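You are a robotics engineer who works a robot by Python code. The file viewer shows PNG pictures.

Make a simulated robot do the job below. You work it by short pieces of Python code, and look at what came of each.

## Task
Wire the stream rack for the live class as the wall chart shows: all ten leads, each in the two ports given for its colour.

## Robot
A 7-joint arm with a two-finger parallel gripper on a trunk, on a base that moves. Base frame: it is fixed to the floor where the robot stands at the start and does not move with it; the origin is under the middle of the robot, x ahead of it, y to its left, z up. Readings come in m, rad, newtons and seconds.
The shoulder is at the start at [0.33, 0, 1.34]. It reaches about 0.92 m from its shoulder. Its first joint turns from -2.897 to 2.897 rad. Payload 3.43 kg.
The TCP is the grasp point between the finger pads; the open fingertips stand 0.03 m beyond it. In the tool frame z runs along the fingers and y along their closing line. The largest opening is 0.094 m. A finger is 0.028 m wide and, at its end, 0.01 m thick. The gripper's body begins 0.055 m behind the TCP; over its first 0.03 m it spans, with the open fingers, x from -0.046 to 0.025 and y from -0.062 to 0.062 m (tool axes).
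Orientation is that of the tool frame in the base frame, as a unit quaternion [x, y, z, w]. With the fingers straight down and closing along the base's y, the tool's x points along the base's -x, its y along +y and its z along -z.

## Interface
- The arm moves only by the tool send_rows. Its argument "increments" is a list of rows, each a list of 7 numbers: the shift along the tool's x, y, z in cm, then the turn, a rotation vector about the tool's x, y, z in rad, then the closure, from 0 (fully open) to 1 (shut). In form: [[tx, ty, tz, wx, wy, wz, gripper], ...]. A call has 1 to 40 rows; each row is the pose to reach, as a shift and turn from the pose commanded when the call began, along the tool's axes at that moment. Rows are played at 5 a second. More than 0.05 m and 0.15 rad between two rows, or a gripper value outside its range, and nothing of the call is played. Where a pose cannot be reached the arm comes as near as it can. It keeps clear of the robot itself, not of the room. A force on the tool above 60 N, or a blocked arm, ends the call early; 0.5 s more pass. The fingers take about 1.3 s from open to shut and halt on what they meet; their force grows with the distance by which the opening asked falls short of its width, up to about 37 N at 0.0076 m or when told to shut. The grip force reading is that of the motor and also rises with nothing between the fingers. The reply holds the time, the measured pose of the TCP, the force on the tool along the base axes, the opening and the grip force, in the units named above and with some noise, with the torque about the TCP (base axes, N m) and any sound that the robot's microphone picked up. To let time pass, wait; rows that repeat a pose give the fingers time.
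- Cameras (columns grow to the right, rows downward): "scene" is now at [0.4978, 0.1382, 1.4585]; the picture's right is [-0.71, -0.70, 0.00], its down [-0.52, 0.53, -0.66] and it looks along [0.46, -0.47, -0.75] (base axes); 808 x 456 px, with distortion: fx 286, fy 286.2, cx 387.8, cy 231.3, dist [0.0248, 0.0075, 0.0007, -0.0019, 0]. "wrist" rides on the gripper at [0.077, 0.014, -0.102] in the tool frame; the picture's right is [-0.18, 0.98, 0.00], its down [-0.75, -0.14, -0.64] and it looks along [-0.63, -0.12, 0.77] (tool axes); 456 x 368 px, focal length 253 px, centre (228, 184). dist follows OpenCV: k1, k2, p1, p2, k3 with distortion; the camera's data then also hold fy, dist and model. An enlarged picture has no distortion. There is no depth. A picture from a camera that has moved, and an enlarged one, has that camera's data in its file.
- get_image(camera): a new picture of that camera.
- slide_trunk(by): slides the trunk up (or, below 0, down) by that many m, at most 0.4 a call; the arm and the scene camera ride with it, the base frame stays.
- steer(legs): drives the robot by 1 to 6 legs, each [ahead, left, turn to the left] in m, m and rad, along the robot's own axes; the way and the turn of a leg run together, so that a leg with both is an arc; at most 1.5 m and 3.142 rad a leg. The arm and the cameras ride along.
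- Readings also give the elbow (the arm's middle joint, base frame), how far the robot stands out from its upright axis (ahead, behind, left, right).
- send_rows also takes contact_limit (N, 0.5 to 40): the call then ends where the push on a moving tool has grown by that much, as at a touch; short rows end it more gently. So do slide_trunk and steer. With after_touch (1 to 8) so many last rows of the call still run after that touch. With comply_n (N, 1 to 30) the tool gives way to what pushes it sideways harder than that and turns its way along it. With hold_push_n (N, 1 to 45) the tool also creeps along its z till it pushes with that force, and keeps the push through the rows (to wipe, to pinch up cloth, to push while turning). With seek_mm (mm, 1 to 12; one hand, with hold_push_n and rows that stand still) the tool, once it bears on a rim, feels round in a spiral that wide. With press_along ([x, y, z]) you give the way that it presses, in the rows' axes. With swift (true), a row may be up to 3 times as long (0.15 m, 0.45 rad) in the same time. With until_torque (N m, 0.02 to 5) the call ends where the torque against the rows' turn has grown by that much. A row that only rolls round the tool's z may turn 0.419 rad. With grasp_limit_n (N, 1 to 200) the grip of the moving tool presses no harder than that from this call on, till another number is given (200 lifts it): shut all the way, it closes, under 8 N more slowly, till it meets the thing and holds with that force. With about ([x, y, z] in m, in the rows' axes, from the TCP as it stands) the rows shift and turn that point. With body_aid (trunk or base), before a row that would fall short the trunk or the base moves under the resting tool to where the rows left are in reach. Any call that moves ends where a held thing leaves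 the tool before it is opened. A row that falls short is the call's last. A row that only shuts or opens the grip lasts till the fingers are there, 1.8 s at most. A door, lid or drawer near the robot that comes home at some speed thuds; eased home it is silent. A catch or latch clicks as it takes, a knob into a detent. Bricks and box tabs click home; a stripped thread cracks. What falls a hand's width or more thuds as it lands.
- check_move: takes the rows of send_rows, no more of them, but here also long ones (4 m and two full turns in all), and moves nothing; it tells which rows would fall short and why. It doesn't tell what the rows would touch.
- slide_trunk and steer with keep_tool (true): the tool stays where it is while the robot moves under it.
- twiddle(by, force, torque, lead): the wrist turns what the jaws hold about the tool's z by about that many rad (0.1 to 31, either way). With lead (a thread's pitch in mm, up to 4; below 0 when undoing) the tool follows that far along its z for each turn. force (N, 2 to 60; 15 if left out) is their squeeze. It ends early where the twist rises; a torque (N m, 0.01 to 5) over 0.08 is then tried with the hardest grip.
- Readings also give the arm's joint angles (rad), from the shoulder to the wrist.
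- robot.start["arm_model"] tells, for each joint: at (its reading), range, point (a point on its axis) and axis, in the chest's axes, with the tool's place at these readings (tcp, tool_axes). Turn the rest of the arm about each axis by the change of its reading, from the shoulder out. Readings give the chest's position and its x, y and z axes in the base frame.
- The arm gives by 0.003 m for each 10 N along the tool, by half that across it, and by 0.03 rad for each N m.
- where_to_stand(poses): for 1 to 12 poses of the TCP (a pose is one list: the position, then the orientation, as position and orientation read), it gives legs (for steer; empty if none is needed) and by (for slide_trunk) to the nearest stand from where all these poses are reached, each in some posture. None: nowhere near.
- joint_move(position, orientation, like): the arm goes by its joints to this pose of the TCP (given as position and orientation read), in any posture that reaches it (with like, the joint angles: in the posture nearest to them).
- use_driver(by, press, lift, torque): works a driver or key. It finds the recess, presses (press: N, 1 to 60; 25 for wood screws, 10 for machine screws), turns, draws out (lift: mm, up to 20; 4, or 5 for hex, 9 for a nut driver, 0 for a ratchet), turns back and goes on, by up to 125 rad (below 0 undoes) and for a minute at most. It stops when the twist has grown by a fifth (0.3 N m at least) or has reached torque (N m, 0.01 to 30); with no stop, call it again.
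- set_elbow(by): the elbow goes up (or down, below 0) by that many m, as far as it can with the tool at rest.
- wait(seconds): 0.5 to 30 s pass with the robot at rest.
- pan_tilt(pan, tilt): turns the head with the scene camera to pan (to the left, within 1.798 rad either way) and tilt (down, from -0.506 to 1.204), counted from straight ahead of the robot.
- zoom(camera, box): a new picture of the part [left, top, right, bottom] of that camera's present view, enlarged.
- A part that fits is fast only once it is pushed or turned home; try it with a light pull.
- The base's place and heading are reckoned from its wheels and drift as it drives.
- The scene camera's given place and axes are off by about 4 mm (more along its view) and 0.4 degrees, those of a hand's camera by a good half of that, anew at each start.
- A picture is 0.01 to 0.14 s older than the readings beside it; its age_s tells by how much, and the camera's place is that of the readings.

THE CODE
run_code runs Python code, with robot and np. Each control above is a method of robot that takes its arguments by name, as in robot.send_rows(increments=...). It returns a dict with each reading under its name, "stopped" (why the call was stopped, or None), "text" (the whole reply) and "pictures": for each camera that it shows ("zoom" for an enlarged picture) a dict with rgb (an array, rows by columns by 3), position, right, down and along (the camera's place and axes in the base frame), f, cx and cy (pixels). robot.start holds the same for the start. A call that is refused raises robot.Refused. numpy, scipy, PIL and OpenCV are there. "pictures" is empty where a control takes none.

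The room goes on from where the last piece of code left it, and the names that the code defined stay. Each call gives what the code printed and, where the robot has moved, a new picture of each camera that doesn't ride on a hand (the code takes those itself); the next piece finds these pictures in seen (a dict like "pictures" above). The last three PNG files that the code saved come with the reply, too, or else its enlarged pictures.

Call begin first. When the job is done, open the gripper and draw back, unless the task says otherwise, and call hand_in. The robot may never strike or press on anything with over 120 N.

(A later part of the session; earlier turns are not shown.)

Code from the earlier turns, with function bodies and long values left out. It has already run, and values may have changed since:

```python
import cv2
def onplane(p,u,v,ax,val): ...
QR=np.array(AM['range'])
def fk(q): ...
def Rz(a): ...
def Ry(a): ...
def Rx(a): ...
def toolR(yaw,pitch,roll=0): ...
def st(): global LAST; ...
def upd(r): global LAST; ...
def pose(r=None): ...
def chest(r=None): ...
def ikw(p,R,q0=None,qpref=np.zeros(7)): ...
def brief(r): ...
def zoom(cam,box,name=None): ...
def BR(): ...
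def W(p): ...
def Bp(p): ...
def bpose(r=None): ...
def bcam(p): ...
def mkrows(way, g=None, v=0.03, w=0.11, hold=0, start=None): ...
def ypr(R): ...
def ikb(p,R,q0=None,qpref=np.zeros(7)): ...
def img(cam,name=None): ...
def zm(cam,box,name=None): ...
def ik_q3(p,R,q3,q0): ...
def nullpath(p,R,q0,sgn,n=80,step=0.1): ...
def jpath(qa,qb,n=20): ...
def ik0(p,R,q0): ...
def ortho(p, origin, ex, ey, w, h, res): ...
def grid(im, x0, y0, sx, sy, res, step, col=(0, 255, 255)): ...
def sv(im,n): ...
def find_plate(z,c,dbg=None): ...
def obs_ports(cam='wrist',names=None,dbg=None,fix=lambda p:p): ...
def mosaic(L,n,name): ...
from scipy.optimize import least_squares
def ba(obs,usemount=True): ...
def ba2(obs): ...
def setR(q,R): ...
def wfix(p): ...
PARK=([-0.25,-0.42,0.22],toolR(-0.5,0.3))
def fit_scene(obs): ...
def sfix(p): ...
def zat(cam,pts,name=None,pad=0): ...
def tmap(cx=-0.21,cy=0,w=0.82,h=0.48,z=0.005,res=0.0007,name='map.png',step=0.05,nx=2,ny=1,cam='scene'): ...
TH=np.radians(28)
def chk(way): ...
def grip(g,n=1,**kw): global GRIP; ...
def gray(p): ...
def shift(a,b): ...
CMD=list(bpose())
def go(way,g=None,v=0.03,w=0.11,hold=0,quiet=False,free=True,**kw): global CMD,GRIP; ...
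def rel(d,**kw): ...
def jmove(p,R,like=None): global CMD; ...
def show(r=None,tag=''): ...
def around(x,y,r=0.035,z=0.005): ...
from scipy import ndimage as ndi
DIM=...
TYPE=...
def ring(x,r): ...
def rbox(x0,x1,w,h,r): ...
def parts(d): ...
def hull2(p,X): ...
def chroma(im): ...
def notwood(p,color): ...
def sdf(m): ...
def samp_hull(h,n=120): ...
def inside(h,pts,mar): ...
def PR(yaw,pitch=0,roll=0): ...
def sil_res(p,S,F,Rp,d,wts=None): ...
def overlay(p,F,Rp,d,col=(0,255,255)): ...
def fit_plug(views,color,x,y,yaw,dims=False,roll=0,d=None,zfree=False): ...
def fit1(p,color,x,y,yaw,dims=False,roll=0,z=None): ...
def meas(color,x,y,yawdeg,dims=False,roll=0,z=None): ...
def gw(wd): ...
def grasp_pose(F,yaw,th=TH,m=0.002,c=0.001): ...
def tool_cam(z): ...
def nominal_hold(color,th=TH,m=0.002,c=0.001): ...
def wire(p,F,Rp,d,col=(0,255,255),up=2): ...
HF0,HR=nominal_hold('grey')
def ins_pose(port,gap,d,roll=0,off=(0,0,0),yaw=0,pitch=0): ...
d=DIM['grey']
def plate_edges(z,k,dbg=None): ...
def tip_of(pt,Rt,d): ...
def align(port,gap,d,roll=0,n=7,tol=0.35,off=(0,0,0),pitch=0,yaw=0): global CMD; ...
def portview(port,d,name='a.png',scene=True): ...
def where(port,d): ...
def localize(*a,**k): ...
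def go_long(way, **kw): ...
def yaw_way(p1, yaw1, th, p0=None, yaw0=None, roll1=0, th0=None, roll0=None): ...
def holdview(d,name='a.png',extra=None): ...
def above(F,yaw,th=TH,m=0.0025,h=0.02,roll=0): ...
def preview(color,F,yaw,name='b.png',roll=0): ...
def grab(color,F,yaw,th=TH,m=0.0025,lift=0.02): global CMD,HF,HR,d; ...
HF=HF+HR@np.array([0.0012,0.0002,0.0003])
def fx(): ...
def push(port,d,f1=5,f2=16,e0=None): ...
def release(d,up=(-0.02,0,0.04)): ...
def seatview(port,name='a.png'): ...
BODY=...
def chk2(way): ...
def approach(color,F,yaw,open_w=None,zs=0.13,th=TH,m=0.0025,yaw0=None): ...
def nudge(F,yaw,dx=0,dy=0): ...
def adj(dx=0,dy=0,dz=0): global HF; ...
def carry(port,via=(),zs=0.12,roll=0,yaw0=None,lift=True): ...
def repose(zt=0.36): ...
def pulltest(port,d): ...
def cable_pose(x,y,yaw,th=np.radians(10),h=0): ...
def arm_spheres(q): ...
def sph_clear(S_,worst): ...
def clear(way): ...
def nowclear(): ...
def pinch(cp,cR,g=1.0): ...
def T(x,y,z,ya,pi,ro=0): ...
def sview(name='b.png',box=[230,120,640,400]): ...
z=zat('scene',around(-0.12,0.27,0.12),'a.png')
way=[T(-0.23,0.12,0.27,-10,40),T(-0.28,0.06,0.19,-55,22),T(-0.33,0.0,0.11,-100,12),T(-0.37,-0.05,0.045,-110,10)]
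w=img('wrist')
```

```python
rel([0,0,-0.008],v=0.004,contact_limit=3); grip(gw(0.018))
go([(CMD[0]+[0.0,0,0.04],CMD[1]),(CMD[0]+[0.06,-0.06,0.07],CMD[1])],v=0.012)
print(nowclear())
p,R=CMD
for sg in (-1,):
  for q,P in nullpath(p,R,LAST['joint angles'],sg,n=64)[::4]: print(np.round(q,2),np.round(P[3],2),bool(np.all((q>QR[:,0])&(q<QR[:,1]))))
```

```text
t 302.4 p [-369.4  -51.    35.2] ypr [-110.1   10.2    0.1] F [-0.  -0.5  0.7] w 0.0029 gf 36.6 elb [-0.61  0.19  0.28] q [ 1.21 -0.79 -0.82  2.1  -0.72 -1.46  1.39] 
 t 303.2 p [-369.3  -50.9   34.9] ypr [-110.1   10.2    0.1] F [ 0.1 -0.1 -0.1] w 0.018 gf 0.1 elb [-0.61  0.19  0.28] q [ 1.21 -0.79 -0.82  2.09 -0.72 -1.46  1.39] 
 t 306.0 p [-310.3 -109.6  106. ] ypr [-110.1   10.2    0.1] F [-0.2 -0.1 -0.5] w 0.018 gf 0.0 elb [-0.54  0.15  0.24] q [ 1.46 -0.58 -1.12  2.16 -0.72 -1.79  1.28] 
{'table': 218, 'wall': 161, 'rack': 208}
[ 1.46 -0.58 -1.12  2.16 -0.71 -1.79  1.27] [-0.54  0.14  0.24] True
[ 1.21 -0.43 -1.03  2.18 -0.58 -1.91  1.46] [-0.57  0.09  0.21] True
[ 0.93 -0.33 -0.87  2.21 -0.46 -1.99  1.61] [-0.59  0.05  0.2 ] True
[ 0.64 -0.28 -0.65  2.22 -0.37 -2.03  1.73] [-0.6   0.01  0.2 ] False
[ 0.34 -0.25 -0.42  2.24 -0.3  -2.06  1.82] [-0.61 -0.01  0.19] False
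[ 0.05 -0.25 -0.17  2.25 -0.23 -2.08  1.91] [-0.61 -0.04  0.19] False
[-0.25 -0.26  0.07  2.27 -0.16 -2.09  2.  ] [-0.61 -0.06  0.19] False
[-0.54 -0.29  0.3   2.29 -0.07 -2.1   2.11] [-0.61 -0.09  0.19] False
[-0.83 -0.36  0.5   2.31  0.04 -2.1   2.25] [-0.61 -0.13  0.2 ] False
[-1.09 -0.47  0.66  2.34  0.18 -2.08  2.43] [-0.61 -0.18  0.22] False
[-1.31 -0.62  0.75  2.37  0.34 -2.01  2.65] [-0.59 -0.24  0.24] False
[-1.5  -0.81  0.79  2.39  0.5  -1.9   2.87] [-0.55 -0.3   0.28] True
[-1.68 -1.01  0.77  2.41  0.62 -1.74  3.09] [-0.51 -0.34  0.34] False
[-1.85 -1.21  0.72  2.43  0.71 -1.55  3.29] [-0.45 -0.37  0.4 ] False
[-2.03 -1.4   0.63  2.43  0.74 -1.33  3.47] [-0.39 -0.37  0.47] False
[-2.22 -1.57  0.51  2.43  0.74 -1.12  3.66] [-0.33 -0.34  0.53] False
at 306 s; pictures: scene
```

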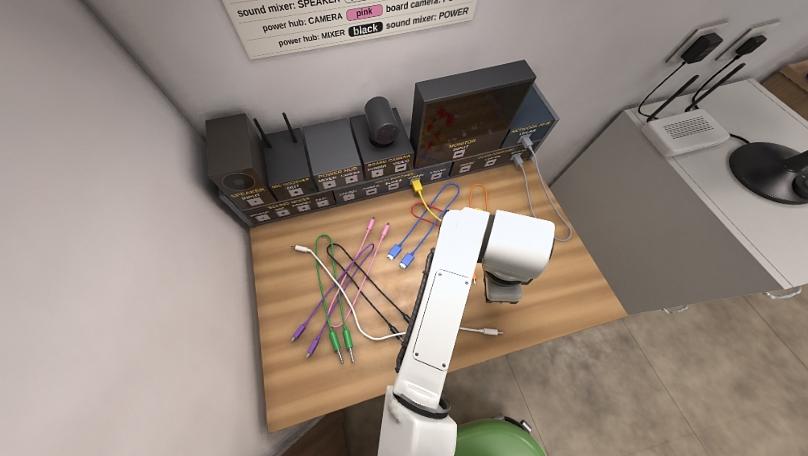

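```python
QPARK=np.array([1.85,1.35,-1.95,2.15,0.93,-1.2,0.9])
def jclear(qa,qb):
    c,C=chest(); w_=dict(table=1,wall=1,rack=1); zmin=1; ymin=1
    for s_ in np.linspace(0,1,25):
        q=np.array(qa)*(1-s_)+np.array(qb)*s_; pp,RR,P,Ax=fk(q); p=Bp(C@pp+c); R=BR().T@C@RR
        S_=[(p+R@np.array(c_),r_) for c_,r_ in BODY+[((0,0,0.015),0.025)]]+arm_spheres(q)
        sph_clear(S_,w_); ymin=min(ymin,min(X[1]-r_ for X,r_ in S_))
    return {**{k:round(v*1000) for k,v in w_.items()},'ymin':round(ymin*1000)}
def jgo(p,R,like,minc=40):
    q,e,P=ikb(np.array(p),R,like,None); c=jclear(LAST['joint angles'],q); print('jgo',np.round(q,2),round(e,4),c)
    if e>1e-3 or min(c['table'],c['wall'],c['rack'])<minc or c['ymin']<-650: print('not moved'); return False
    jmove(np.array(p),R,q); return True
def park():
    return jgo(*PARK,QPARK)
if park(): M=tmap(res=0.0009)
```

```text
jgo [ 1.88  1.37 -1.93  2.16  0.96 -1.2   0.89] 0.0 {'table': 67, 'wall': 161, 'rack': 89, 'ymin': -481}
 t 311.1 p [-249.5 -419.   219.2] ypr [-28.7  17.3   0. ] F [-0.4 -0.2  0. ] w 0.018 gf 0.0 elb [-0.64 -0.4   0.46] q [ 1.88  1.33 -1.9   2.16  0.96 -1.24  0.86]
at 311 s; pictures: scene, map.png
```

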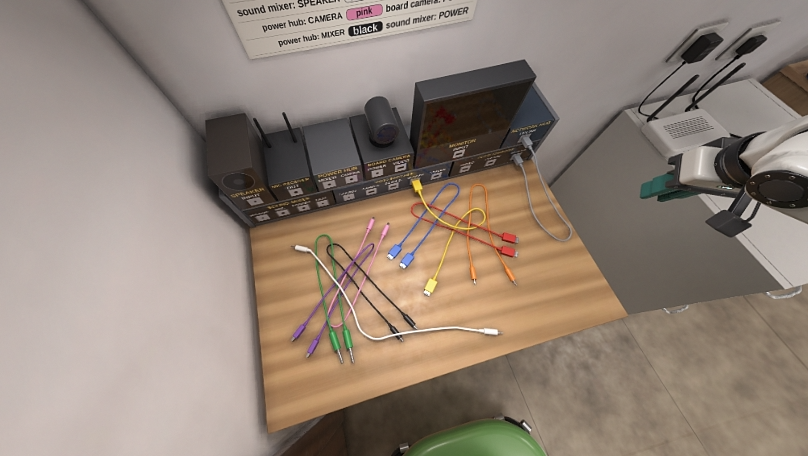

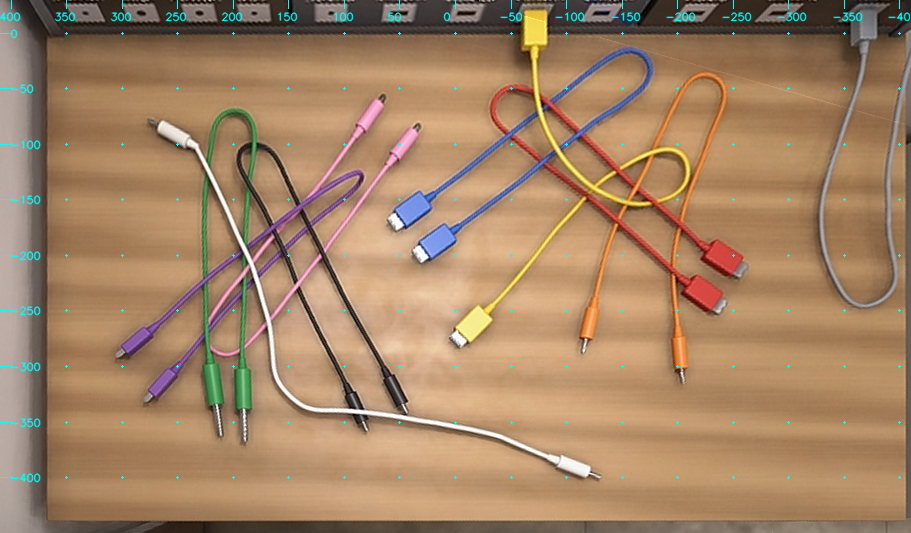

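```python
F,yaw,im=meas('white',-83,265,58); sv(im,'b.png')
if approach('white',F,yaw,open_w=0.022):
    print(nowclear()); grab('white',F,yaw)
```

```text
white [-84.6 265.1   6. ] 60.5 err 0.08 
chk: every row is in reach {'table': 84, 'wall': 123, 'rack': 49, 'atable': 171, 'awall': 170, 'arack': 89}
 t 318.4 p [-100.7  242.7   52. ] ypr [60.3 28.  -0.2] F [ 0.4  0.1 -0.4] w 0.022 gf 0.1 elb [-0.29 -0.14  0.32] q [ 0.42  0.89 -1.93  1.65  0.63 -0.9   0.45] 
{'table': 170, 'wall': 169, 'rack': 89}
 t 321.9 p [-100.4  241.6   33.1] ypr [60.4 27.9 -0.2] F [ 0.  -0.3  2. ] w 0.0221 gf 0.3 elb [-0.29 -0.14  0.32] q [ 0.41  0.88 -1.95  1.6   0.62 -0.85  0.45] STOP
   >> stopped in row 10: the force on the tool changed by as much as was asked; the commanded pose now lies on the row's line, as far along as the tool got
touch at 0.0 mm
 t 322.9 p [-100.2  241.6   33.1] ypr [60.4 28.  -0.1] F [-0.6 -0.2  1.3] w 0.0104 gf 37.2 elb [-0.29 -0.14  0.32] q [ 0.41  0.88 -1.95  1.6   0.62 -0.85  0.45] 
 t 323.9 p [-100.8  238.9   53.6] ypr [60.4 28.  -0.1] F [ 0.1  0.4 -0.5] w 0.0104 gf 36.8 elb [-0.29 -0.14  0.32] q [ 0.43  0.9  -1.94  1.66  0.64 -0.9   0.46] 
px/mm 10.5
at 324 s; pictures: scene, b.png, a.png
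```

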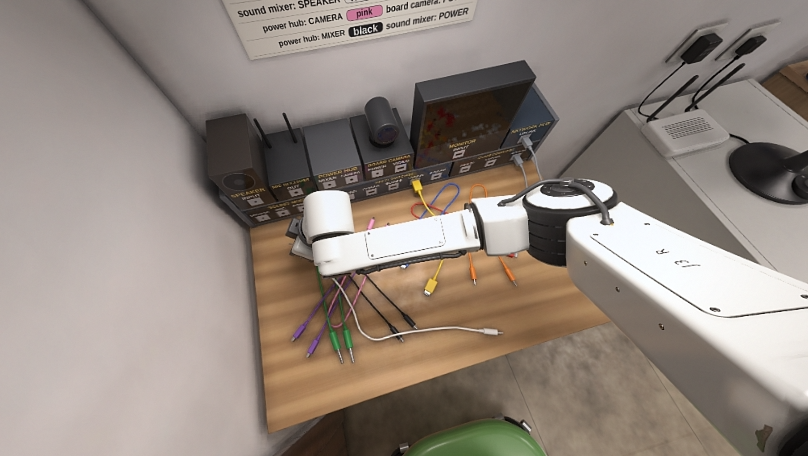

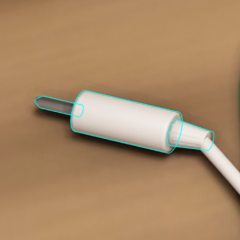

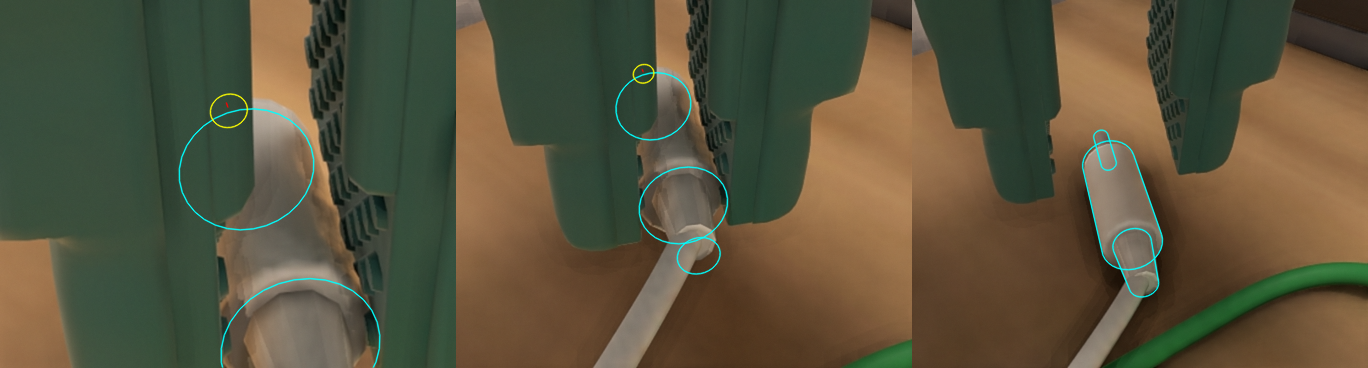

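```python
adj(0.6,0.2,0.8)
RO=np.radians(25)
if carry('mixSPK',zs=0.08,roll=RO,via=[(-0.12,0.27,0.09,15)]):
    print(nowclear()); align('mixSPK',0.004,d,roll=RO,n=6); portview('mixSPK',d)
```

```text
chk: every row is in reach {'table': 68, 'wall': 29, 'rack': 50, 'atable': 147, 'awall': 81, 'arack': 90}
 t 328.6 p [-55.  312.4  59.1] ypr [ 0.3 28.  25.2] F [-0.1 -0.2 -0.5] w 0.0104 gf 37.2 elb [-0.33 -0.05  0.26] q [ 0.13  0.63 -1.5   1.39  0.22 -0.94  1.5 ] 
{'table': 147, 'wall': 85, 'rack': 92}
  err [-7.91 -1.    0.4 ] [-0.26 -0.01 -0.38] (12, 9)
  err [-1.1   0.16 -0.42] [ 0.19 -0.09 -0.01] (11, 10)
  err [ 0.88 -0.28  0.04] [ 0.24 -0.15  0.03] (14, 10)
tip [-3.12 -0.28  0.04] (14, 10)
at 330 s; pictures: scene, a.png
```

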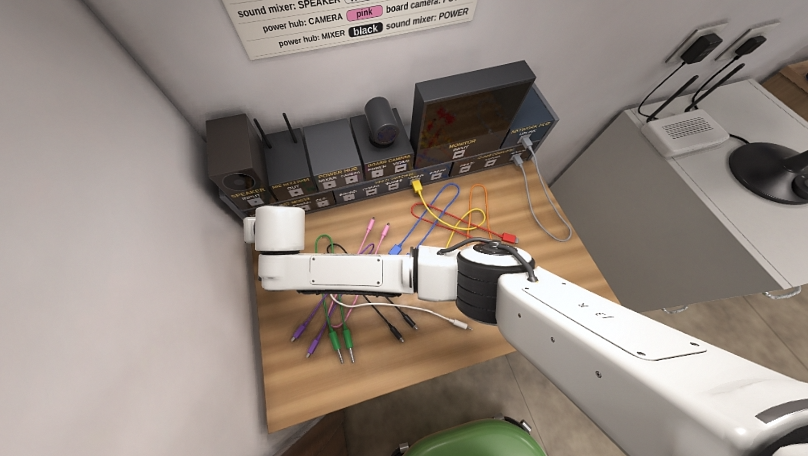

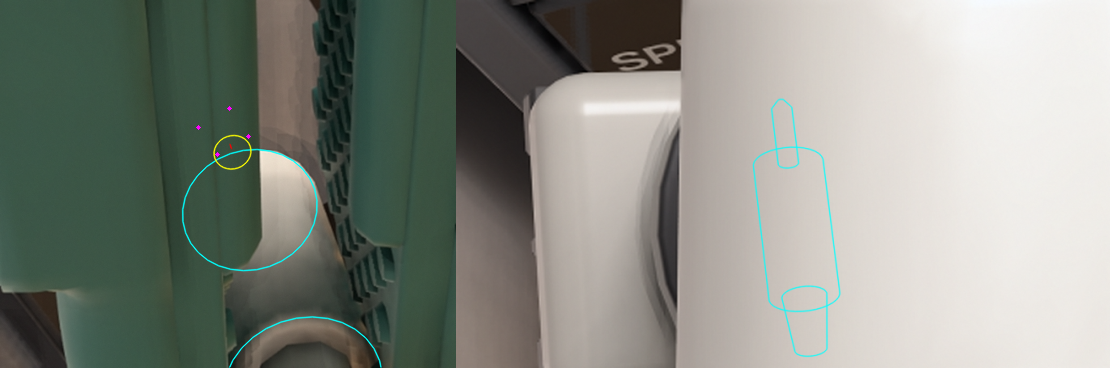

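```python
ok=push('mixSPK',d) and pulltest('mixSPK',d)
if ok: release(d); go((CMD[0]+[-0.06,-0.02,0.03],CMD[1]))
w=img('wrist'); sv(w['rgb'][::-1,::-1],'a.png')
```

```text
tip [-3.12 -0.28  0.04] [-0.1 27.8 24.8] (14, 10)
 t 333.8 p [-39.1 313.2  58.8] ypr [-0.2 27.5 24.9] F [-5.3  0.4  1.7] w 0.0104 gf 37.0 elb [-0.32 -0.04  0.27] q [ 0.09  0.66 -1.47  1.33  0.26 -0.92  1.49] 
  tip [ 5.13 -0.14 -0.69] [-0.  27.8 24.7] (13, 15)
 t 339.0 p [-28.1 313.   58.8] ypr [-0.4 27.  24.7] F [-15.8  -1.4   1.9] w 0.0104 gf 36.8 elb [-0.32 -0.03  0.27] q [ 0.07  0.69 -1.45  1.29  0.31 -0.9   1.47] 
   >> heard: snap
  tip [13.25  0.41 -0.06] [-0.1 27.  24.7] (31, 35)
snap True depth 13.2 of 13.5
  tip [13.33  0.43 -0.15] [-0.1 27.  24.7] (31, 35)
  tip [13.6   0.32 -0.3 ] [-0.1 27.7 24.8] (32, 33)
pull [ 0.6  2.9 -0.8] moved 0.27
 t 345.0 p [-27.9 312.8  58.9] ypr [-0.7 27.6 24.9] F [ 0.2  1.  -0.2] w 0.0204 gf 0.0 elb [-0.32 -0.04  0.28] q [ 0.07  0.67 -1.44  1.3   0.28 -0.9   1.48] 
 t 347.5 p [-109.4  277.5  125.7] ypr [-0.7 27.6 24.9] F [-0.2  0.5 -0.4] w 0.0204 gf 0.1 elb [-0.37 -0.09  0.24] q [ 0.38  0.52 -1.59  1.8   0.16 -1.24  1.44]
at 347 s; pictures: scene, a.png
```

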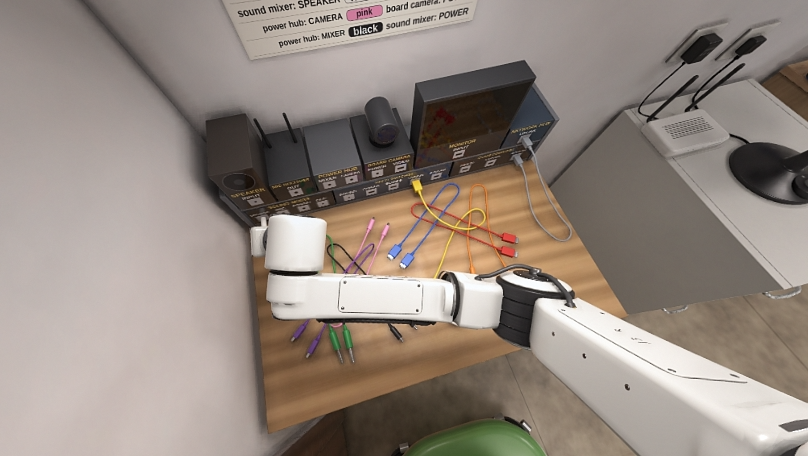

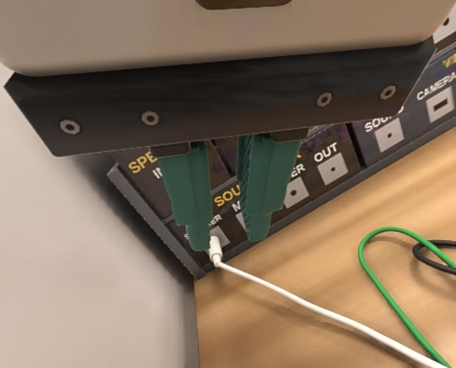

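```python
def pulltest(port,d):
    f=fx(); e0=where(port,d)
    for i in range(6):
        rel([np.clip((f[0]-2.8)/3000,-0.004,-0.0004),0,0],v=0.001,hold=1,free=False,quiet=True); f=fx()
        if f[0]>1.6: break
    e=where(port,d); print('pull',np.round(f,1),'moved',round(e[0]-e0[0],2))
    rel([f[0]/3000,0,0],v=0.001,free=False,quiet=True)
    return e[0]>e0[0]-1.0
go(T(-0.17,0.12,0.18,0,28,10))
if park(): M=tmap(res=0.0009)
```

```text
t 349.1 p [-169.2  118.4  180.3] ypr [ 0.1 28.2 10.4] F [-0.4  0.3  0.7] w 0.0204 gf 0.1 elb [-0.43 -0.19  0.24] q [ 0.97  0.57 -1.99  2.27  0.14 -1.63  1.24] 
jgo [ 1.87  1.37 -1.93  2.16  0.96 -1.2   0.89] 0.0 {'table': 133, 'wall': 206, 'rack': 88, 'ymin': -482}
 t 351.6 p [-251.3 -420.4  220. ] ypr [-28.5  17.2   0.4] F [-0.2 -0.2 -0.4] w 0.0204 gf 0.0 elb [-0.65 -0.39  0.46] q [ 1.89  1.33 -1.9   2.16  0.96 -1.24  0.86]
at 352 s; pictures: scene, map.png
```

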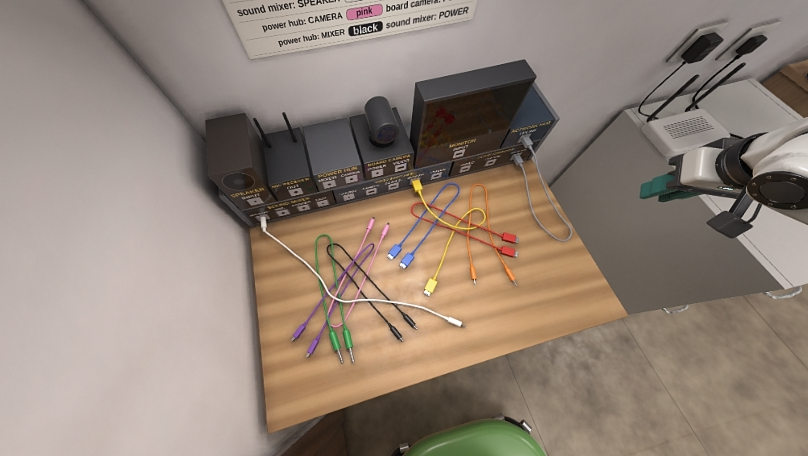

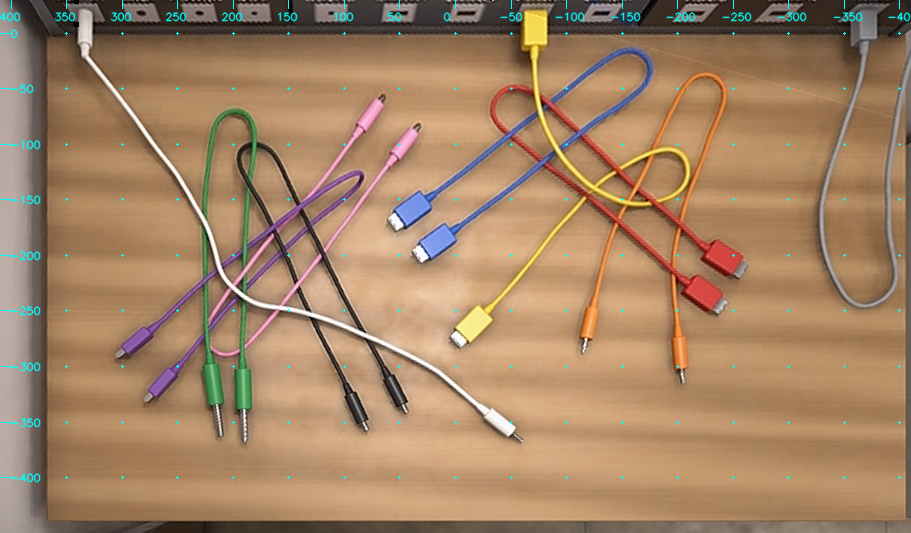

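```python
def best_q(p,R,qref=None,verbose=False):
    qref=np.array(LAST['joint angles'] if qref is None else qref); best=None; p=np.array(p,float)
    for q7 in (-2.2,0,2.2):
        q,e,P=ikb(p,R,[1.3,1.1,-2.1,2.0,0.5,-1.2,q7],None)
        if e>1e-3: continue
        for sg in (1,-1):
            for q_,P in nullpath(p,R,q,sg,n=22,step=0.12):
                mar=np.minimum(q_-QR[:,0],QR[:,1]-q_)
                if mar.min()<0.03 or q_[1]<0.3: continue
                w_=dict(table=1,wall=1,rack=1); sph_clear(arm_spheres(q_),w_)
                c=np.sum(np.maximum(0.5-mar,0)**2)*4+((P[3][2]-0.38)/0.15)**2+0.03*np.sum((q_-qref)**2)+max(0,P[3][1]+0.1)*20+100*max(0,0.06-min(w_.values()))+max(0,0.4-abs(q_[5]))*2
                if best is None or c<best[0]: best=(c,q_,P[3])
    if verbose: print(best)
    return None if best is None else best[1]
def approach(color,F,yaw,open_w=None,zs=0.13,th=TH,m=0.0025,pose=None):
    d=DIM[TYPE[color]]; gp,gR=above(F,yaw,th,m) if pose is None else pose
    q=best_q(gp,gR)
    if q is None: print('no posture'); return False
    top=np.r_[gp[:2],zs]
    if not jgo(top,gR,q,minc=25): return False
    way=[(gp,gR)]
    if not chk2(way): return False
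    r=go_long(way,g=gw(open_w or d['W']+0.010),hold=4,v=0.02)
    return not r['stopped']
F,yaw,im=meas('white',-359,-50,-133); sv(im,'b.png')
if approach('white',F,yaw,open_w=0.022):
    print(nowclear()); grab('white',F,yaw)
```

```text
white [-359.2  -50.1    6. ] -128.6 err 0.21 
jgo [ 0.77  1.27 -2.28  2.41  1.21 -1.68 -2.26] 0.0 {'table': 92, 'wall': 280, 'rack': 145, 'ymin': -485}
 t 356.0 p [-340.8  -27.3  130.1] ypr [-128.5   27.9   -0. ] F [ 0.8 -0.1 -0.3] w 0.0204 gf 0.1 elb [-0.29 -0.28  0.43] q [ 0.76  1.28 -2.29  2.41  1.21 -1.66 -2.25] 
chk: every row is in reach {'table': 84, 'wall': 281, 'rack': 224, 'atable': 176, 'awall': 280, 'arack': 222}
 t 357.8 p [-340.4  -27.5   54. ] ypr [-128.5   27.9   -0. ] F [ 0.1 -0.  -0.3] w 0.0225 gf 0.1 elb [-0.3  -0.26  0.39] q [ 0.72  1.18 -2.42  2.22  1.08 -1.56 -2.31] 
{'table': 177, 'wall': 279, 'rack': 222}
 t 361.4 p [-340.   -28.9   32.1] ypr [-128.5   27.9   -0. ] F [0.3 0.  1. ] w 0.0224 gf 0.1 elb [-0.3  -0.26  0.38] q [ 0.72  1.14 -2.44  2.15  1.04 -1.54 -2.34] STOP
   >> stopped in row 9: the force on the tool changed by as much as was asked; the commanded pose now lies on the row's line, as far along as the tool got
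touch at -1.0 mm
 t 362.1 p [-339.7  -28.9   32.1] ypr [-128.5   27.9   -0. ] F [-0.  -0.1  1.3] w 0.0101 gf 37.1 elb [-0.3  -0.26  0.38] q [ 0.72  1.14 -2.44  2.15  1.05 -1.54 -2.34] 
 t 363.3 p [-340.4  -28.2   52.8] ypr [-128.5   27.9   -0. ] F [ 0.1 -0.1  0.3] w 0.0101 gf 37.5 elb [-0.3  -0.26  0.39] q [ 0.73  1.18 -2.42  2.21  1.07 -1.56 -2.32] 
px/mm 10.5
at 363 s; pictures: scene, b.png, a.png
```

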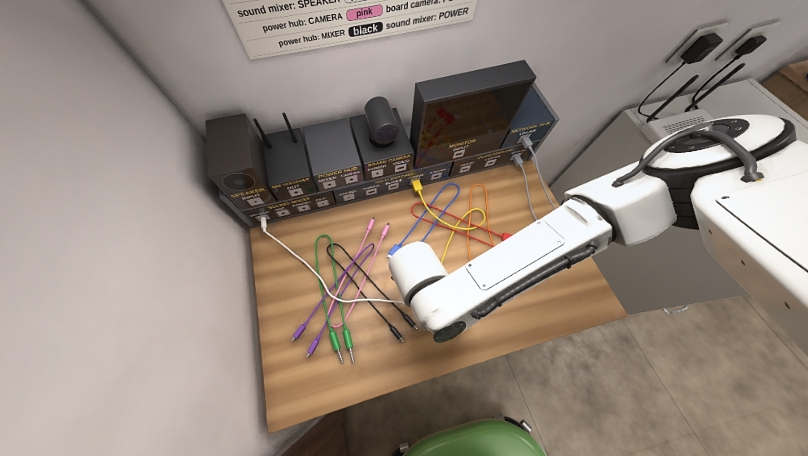

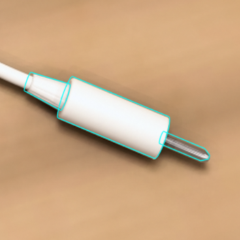

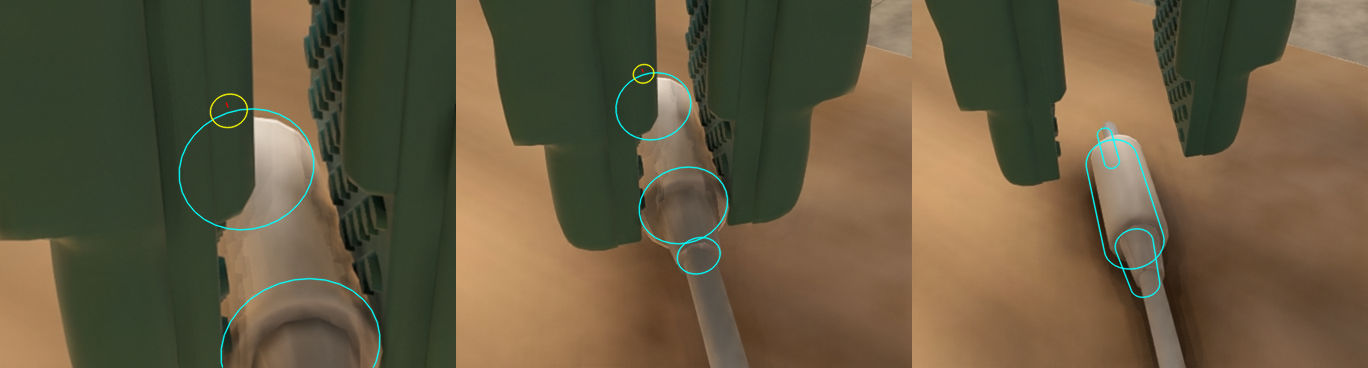

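```python
def side_pose(p):
    cam=sfix(img('scene'))['position']; p=np.array(p,float)
    y=cam-p; y/=np.linalg.norm(y); x=np.array([1.,0,0]); x-=y*(x@y); x/=np.linalg.norm(x); Rp=np.c_[x,y,np.cross(x,y)]
    R=Rp@HR.T; return p-R@HF,R
def side_view(name='a.png',ret=False):
    pt,Rt=bpose(); Rp=Rt@HR; F_=pt+Rt@HF; res=0.0001
    c=F_+Rp@[-0.008,0,0.004]
    z=zat('scene',[c+Rp@[a,0,b] for a in(-0.04,0.04) for b in(-0.022,0.022)])
    w_,h_=0.084,0.044
    o=ortho(z,c,Rp[:,0],-Rp[:,2],w_,h_,res); ny,nx=o.shape[:2]
    def uv(X):
        X=np.array(X); o_=z['position']; dd=X-o_; X=o_+dd*((c-o_)@Rp[:,1])/(dd@Rp[:,1]); l=Rp.T@(X-c); return np.array([(nx-1)/2+l[0]/res,(ny-1)/2-l[2]/res])
    # register on the near finger's outline
    g=o.astype(float); m=(g[...,1]>g[...,0]*1.35)&(g[...,2]>g[...,0]*1.15)&(g[...,1]>g[...,2]*0.95)&(g[...,1]<g[...,2]*1.45); S=sdf(cv2.morphologyEx(m.astype(np.uint8),cv2.MORPH_CLOSE,np.ones((5,5),np.uint8)))
    yf=d['W']/2+0.004
    P1=np.array([uv(pt+Rt@[-0.014,yf,zz]) for zz in np.linspace(0.011,0.025,10)]+[uv(pt+Rt@[xx,yf,0.03]) for xx in np.linspace(-0.009,0.009,10)])
    f=lambda s:ndi.map_coordinates(S,[P1[:,1]+s[1],P1[:,0]+s[0]],order=1,mode='nearest')
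    s=least_squares(f,[0.,0.],jac=lambda s:np.stack([(f(s+e)-f(s-e))/2 for e in np.eye(2)],1),loss='soft_l1',f_scale=2).x
    print('finger shift mm',np.round(s*res*1000,2))
    im=o.copy()
    def pl(X,col): cv2.polylines(im,[np.round((np.array([uv(x) for x in X])+s)*16).astype(np.int32)],True,col,1,cv2.LINE_AA,4)
    pl([pt+Rt@[a,yf,b] for a,b in[(-0.014,0),(-0.014,0.03),(0.014,0.03),(0.014,0)]],(255,0,255))
    pl([F_+Rp@[a,0,b*d['H']/2] for a,b in[(0,1),(0,-1),(-d['L'],-1),(-d['L'],1)]],(0,255,255))
    pl([F_+Rp@[a,0,b*d['th']/2] for a,b in[(0,1),(0,-1),(d['Lt'],-1),(d['Lt'],1)]],(255,255,0))
    pl([F_+Rp@[a,0,b] for a,b in[(-d['L']-0.011,0.0027),(-d['L']-0.011,-0.0027),(-d['L'],-0.0038),(-d['L'],0.0038)]],(0,255,255))
    if name: sv(im,name)
    return im
adj(0,0.2,0.8)
sp=side_pose([-0.24,0.04,0.22]); print(np.degrees(ypr(sp[1])))
y0=np.radians(360-128.5)
way=[(CMD[0]+[0.02,0.02,0.09],CMD[1])]+yaw_way([-0.27,0.02,0.22],0,TH,p0=CMD[0]+[0.02,0.02,0.09],yaw0=y0)+[sp]
if chk2(way): go_long(way,v=0.02,w=0.11,hold=3); side_view()
```

```text
[60.1619 86.4803 69.275 ]
chk: would fall short: row 23, 24, 25, 26, 27, 28, 29, 30, 31, 32, 33, 34, 35, 36, 37, 38, 39, 40 (row 23: joint 3, 4 at its end (1 is at the shoulder); short by 0.005 m and 0.175 rad; another posture of the arm reaches the last pose; with body_aid the robot looks for a place from which the rows are in reach) {'table': 96, 'wall': 262, 'rack': 156, 'atable': 188, 'awall': 261, 'arack': 159}
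at 364 s; pictures: scene
```

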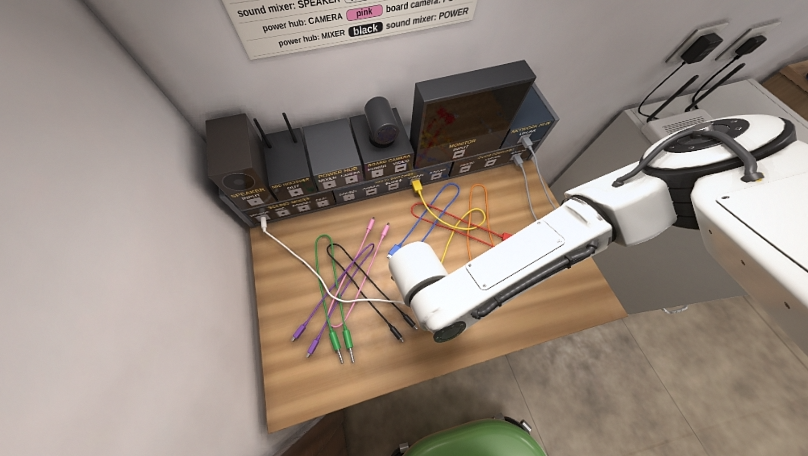

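```python
sp=side_pose([-0.13,0.06,0.19])
p1=np.array([-0.28,0.02,0.16])
way=[(p1,CMD[1])]+yaw_way([-0.19,0.10,0.18],np.radians(90),TH,p0=p1,yaw0=y0)+yaw_way([-0.15,0.09,0.19],0,TH,p0=[-0.19,0.10,0.18],yaw0=np.radians(90))+[sp]
if chk2(way): go_long(way,v=0.02,w=0.11,hold=3); side_view()
```

```text
chk: would fall short: row 15, 16, 17, 18, 19, 20, 21, 22, 23 (row 15: joint 3, 7 at its end (1 is at the shoulder); short by 0.003 m and 1.868 rad; another posture of the arm reaches the last pose; with body_aid the robot looks for a place from which the rows are in reach) {'table': 99, 'wall': 222, 'rack': 92, 'atable': 101, 'awall': 208, 'arack': 104}
at 364 s; pictures: scene
```

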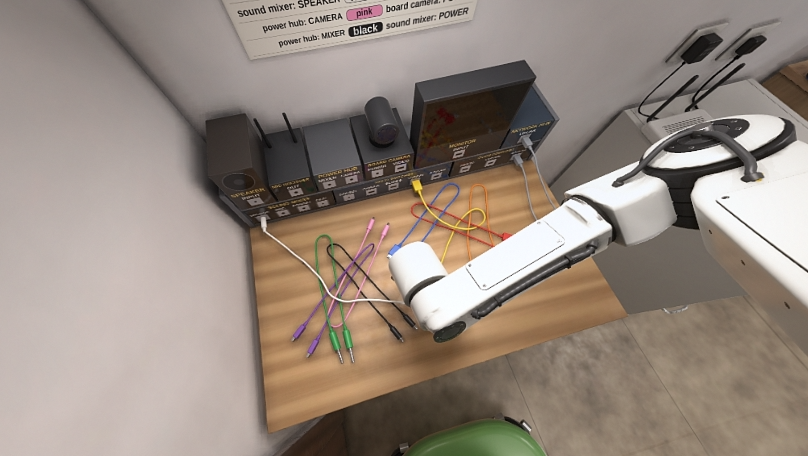

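```python
_mk=mkrows
def mkrows(*a,**k):
    rows=_mk(*a,**k); prev=np.zeros(3)
    for r in rows:
        v=np.array(r[3:6]); n=np.linalg.norm(v)
        if n>1e-6:
            alt=v*(1-2*np.pi/n)
            if np.linalg.norm(alt-prev)<np.linalg.norm(v-prev): v=alt
        r[3:6]=[float(x) for x in v]; prev=v
    return rows
def go_long(way,**kw):
    cur=[]
    for wp in way:
        if cur:
            rows=mkrows(cur+[wp],v=kw.get('v',0.03),w=kw.get('w',0.11),hold=kw.get('hold',0),start=CMD)
            if len(rows)>40 or max(np.linalg.norm(r[3:6]) for r in rows)>2.7:
                r=go(cur,**{**kw,'quiet':True,'hold':0}); cur=[]
                if r['stopped']: return r
        cur.append(wp)
    return go(cur,**kw)
if chk2(way): go_long(way,v=0.02,w=0.11,hold=3); side_view()
```

```text
chk: every row is in reach {'table': 99, 'wall': 222, 'rack': 92, 'atable': 101, 'awall': 208, 'arack': 104}
 t 376.9 p [-156.2   33.5  182.1] ypr [ 75.9 102.1  60.6] F [-0.3 -0.2 -0.5] w 0.01 gf 37.2 elb [-0.56 -0.24  0.24] q [ 1.77  0.56 -1.99  1.9   2.16 -0.84 -0.51] 
finger shift mm [-0.58 -2.57]
at 377 s; pictures: scene, a.png
```

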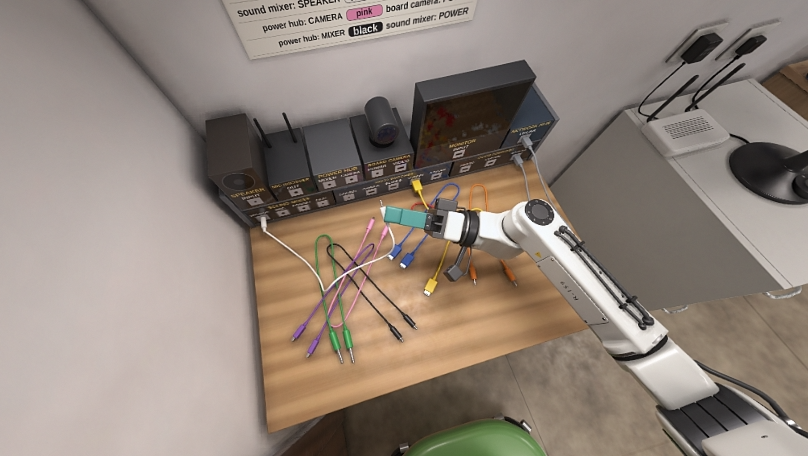

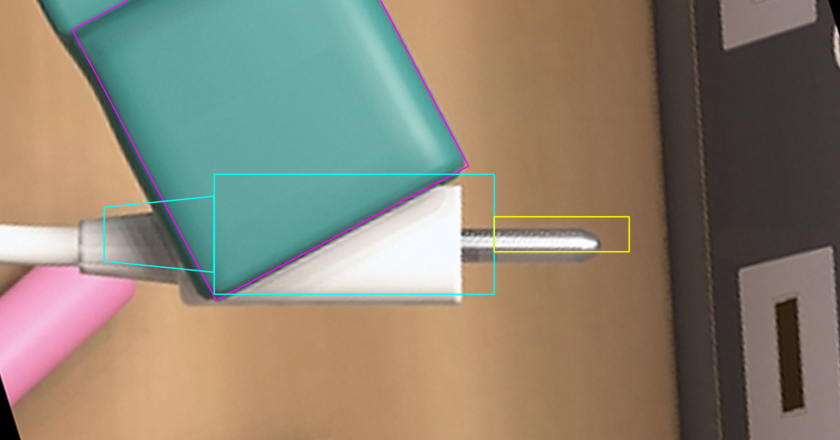

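```python
adj(-3.2,0,0)
ip,iR=ins_pose('spkIN',0.012,d,RO)
way=[(np.array([-0.17,0.12,0.24]),iR),(np.array([-0.26,0.27,0.27]),iR),(np.array([-0.2,0.295,0.2]),iR),(ip+[-0.04,0,0.015],iR),(ip,iR)]
if chk2(way):
    go_long(way,v=0.015,w=0.1,hold=3); print(nowclear()); align('spkIN',0.004,d,roll=RO,n=6); portview('spkIN',d)
```

```text
chk: every row is in reach {'table': 125, 'wall': 41, 'rack': 51, 'atable': 127, 'awall': 89, 'arack': 99}
 t 386.8 p [-49.3 301.5 129.2] ypr [-0.  28.  25.2] F [ 0.2 -0.  -0.1] w 0.01 gf 37.1 elb [-0.33 -0.06  0.26] q [ 0.17  0.63 -1.4   1.59  0.26 -1.15  1.41] 
{'table': 183, 'wall': 89, 'rack': 98}
  err [-7.3   0.69  0.24] [-0.11  0.07 -0.03] (68, 54)
  err [-0.61 -0.33  0.72] [-0.11  0.07 -0.11] (75, 57)
  err [-0.7  -0.24  0.77] [-0.12  0.08 -0.11] (74, 57)
  err [-0.57 -0.07 -0.66] [-0.06  0.11 -0.05] (74, 54)
  err [ 0.69 -0.4  -0.08] [-0.17 -0.01 -0.14] (76, 57)
  err [-0.1  -0.98 -0.02] [-0.11  0.02 -0.04] (74, 57)
tip [-4.19 -0.94  0.01] (76, 56)
at 391 s; pictures: scene, a.png
```

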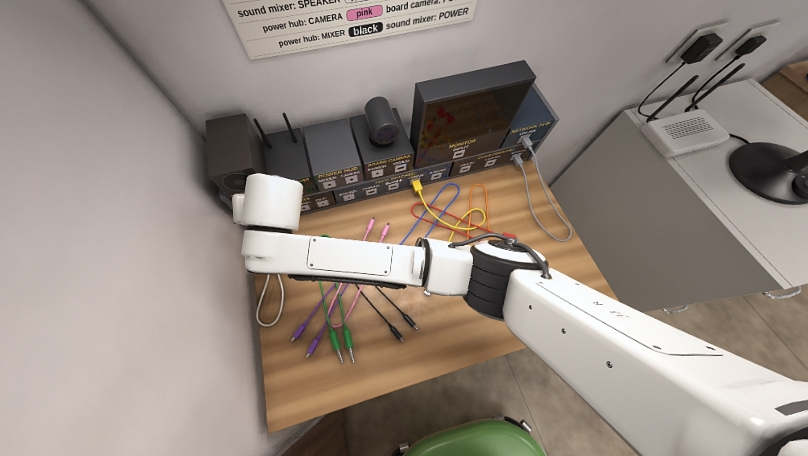

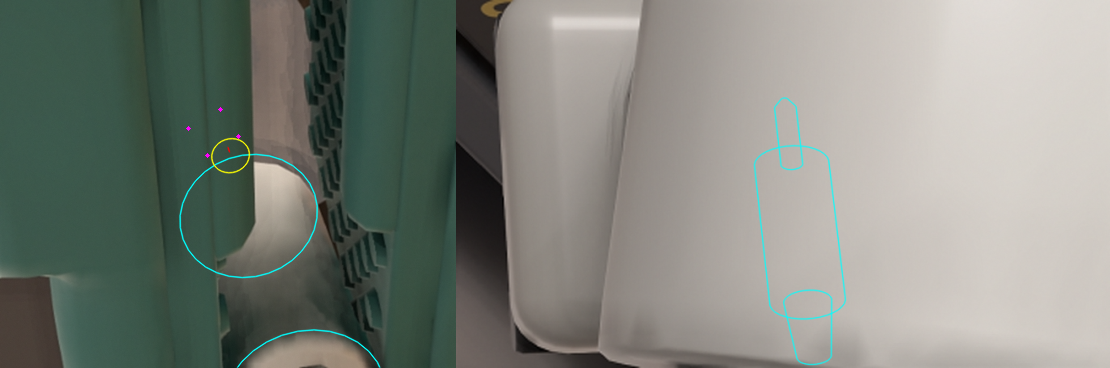

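```python
adj(0,0,-0.6)
align('spkIN',0.003,d,roll=RO,n=8,tol=0.4)
ok=push('spkIN',d) and pulltest('spkIN',d)
if ok: release(d); go((CMD[0]+[-0.05,-0.02,0.02],CMD[1]))
w=img('wrist'); sv(w['rgb'][::-1,::-1],'a.png')
```

```text
err [-1.19 -0.68 -0.54] [-0.11  0.01 -0.05] (76, 56)
  err [-0.66  0.32 -0.07] [-0.13 -0.02 -0.09] (73, 56)
  tip [-3.66  0.32 -0.07] [ 0.1 28.  25.1] (73, 56)
 t 394.8 p [-37.2 301.8 129.8] ypr [-0.2 27.7 25.1] F [ 0.2 -0.8 -1.6] w 0.01 gf 37.0 elb [-0.32 -0.06  0.27] q [ 0.15  0.65 -1.38  1.55  0.29 -1.13  1.4 ] STOP
   >> stopped in row 13: the force on the tool changed by as much as was asked; the commanded pose now lies on the row's line, as far along as the tool got
  tip [ 1.72  0.4  -0.4 ] [-0.  27.9 25.1] (74, 59)
BLOCKED at the rim
at 395 s; pictures: scene, a.png
```

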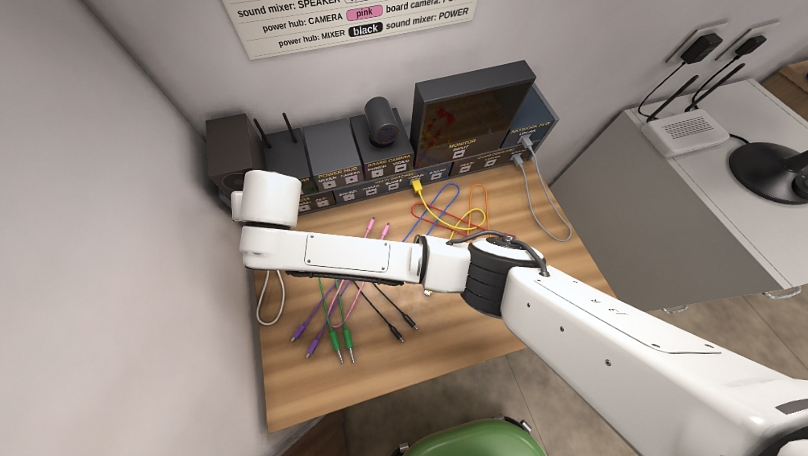

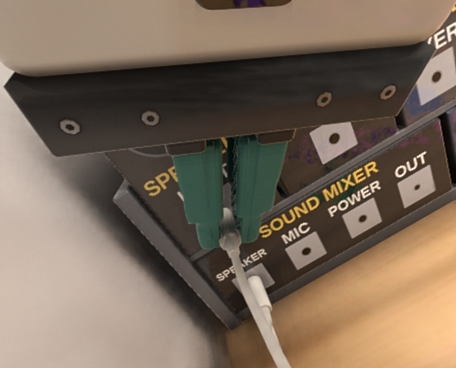

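```python
print(fx())
rel([0,-0.0003,-0.0006],free=False,quiet=True); print(fx())
ok=push('spkIN',d,f1=9) and pulltest('spkIN',d)
if ok: release(d); go((CMD[0]+[-0.05,-0.02,0.02],CMD[1]))
w=img('wrist'); sv(w['rgb'][::-1,::-1],'a.png')
```

```text
[ 0.3507 -0.7751 -1.48  ]
[-0.0607  0.0031 -0.22  ]
  tip [ 0.77  0.84 -0.73] [ 0.2 28.  25.2] (71, 58)
 t 398.5 p [-34.6 302.2 130.1] ypr [ 0.  27.8 25.2] F [-4.8 -1.4  1.7] w 0.0104 gf 36.7 elb [-0.32 -0.05  0.27] q [ 0.15  0.66 -1.37  1.54  0.3  -1.12  1.39] 
  tip [ 4.51  0.5  -0.7 ] [ 0.  27.9 25.1] (73, 59)
 t 404.3 p [-24.5 301.7 130.1] ypr [ 0.3 27.4 25. ] F [-2.5 -0.9  1.6] w 0.0104 gf 36.7 elb [-0.32 -0.05  0.27] q [ 0.13  0.67 -1.35  1.51  0.33 -1.11  1.37] STOP
   >> heard: snap | stopped in row 26: the force on the tool changed by as much as was asked; the commanded pose now lies on the row's line, as far along as the tool got
  tip [13.1   0.74 -1.27] [ 0.4 27.5 25. ] (70, 60)
snap True depth 13.1 of 13.5
  tip [13.19  0.66 -1.14] [ 0.1 27.8 24.8] (72, 61)
  tip [13.05  0.56 -0.87] [ 0.2 28.1 24.9] (73, 61)
pull [2.5 1.8 0.7] moved -0.14
 t 407.2 p [-25.8 302.2 130.3] ypr [ 0.  28.  24.9] F [0.3 0.1 0.8] w 0.0202 gf 0.2 elb [-0.32 -0.05  0.27] q [ 0.13  0.67 -1.35  1.51  0.3  -1.11  1.38] 
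 t 409.5 p [-95.2 265.9 186. ] ypr [ 0.  28.  24.9] F [ 0.1 -0.3 -0.4] w 0.0202 gf 0.1 elb [-0.36 -0.08  0.25] q [ 0.34  0.53 -1.43  1.91  0.22 -1.39  1.34]
at 409 s; pictures: scene, a.png
```

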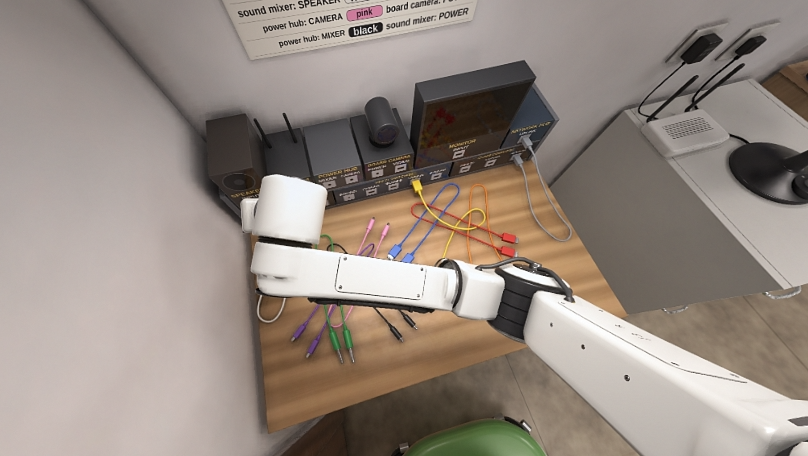

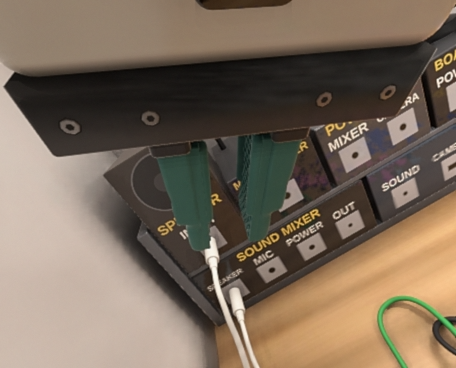

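```python
go(T(-0.17,0.12,0.2,0,28,10),quiet=True)
if park():
    sv(np.hstack([seatview('mixSPK',None),seatview('spkIN',None),seatview('swSCR',None)]),'a.png'); M=tmap(res=0.0009)
```

```text
jgo [ 1.87  1.37 -1.93  2.16  0.96 -1.2   0.89] 0.0 {'table': 132, 'wall': 203, 'rack': 81, 'ymin': -483}
 t 414.0 p [-249.7 -420.3  220.1] ypr [-28.9  17.1   0.3] F [-0.4 -0.1  0.4] w 0.0202 gf 0.0 elb [-0.64 -0.4   0.46] q [ 1.89  1.32 -1.9   2.15  0.96 -1.24  0.86]
at 414 s; pictures: scene, a.png, map.png
```

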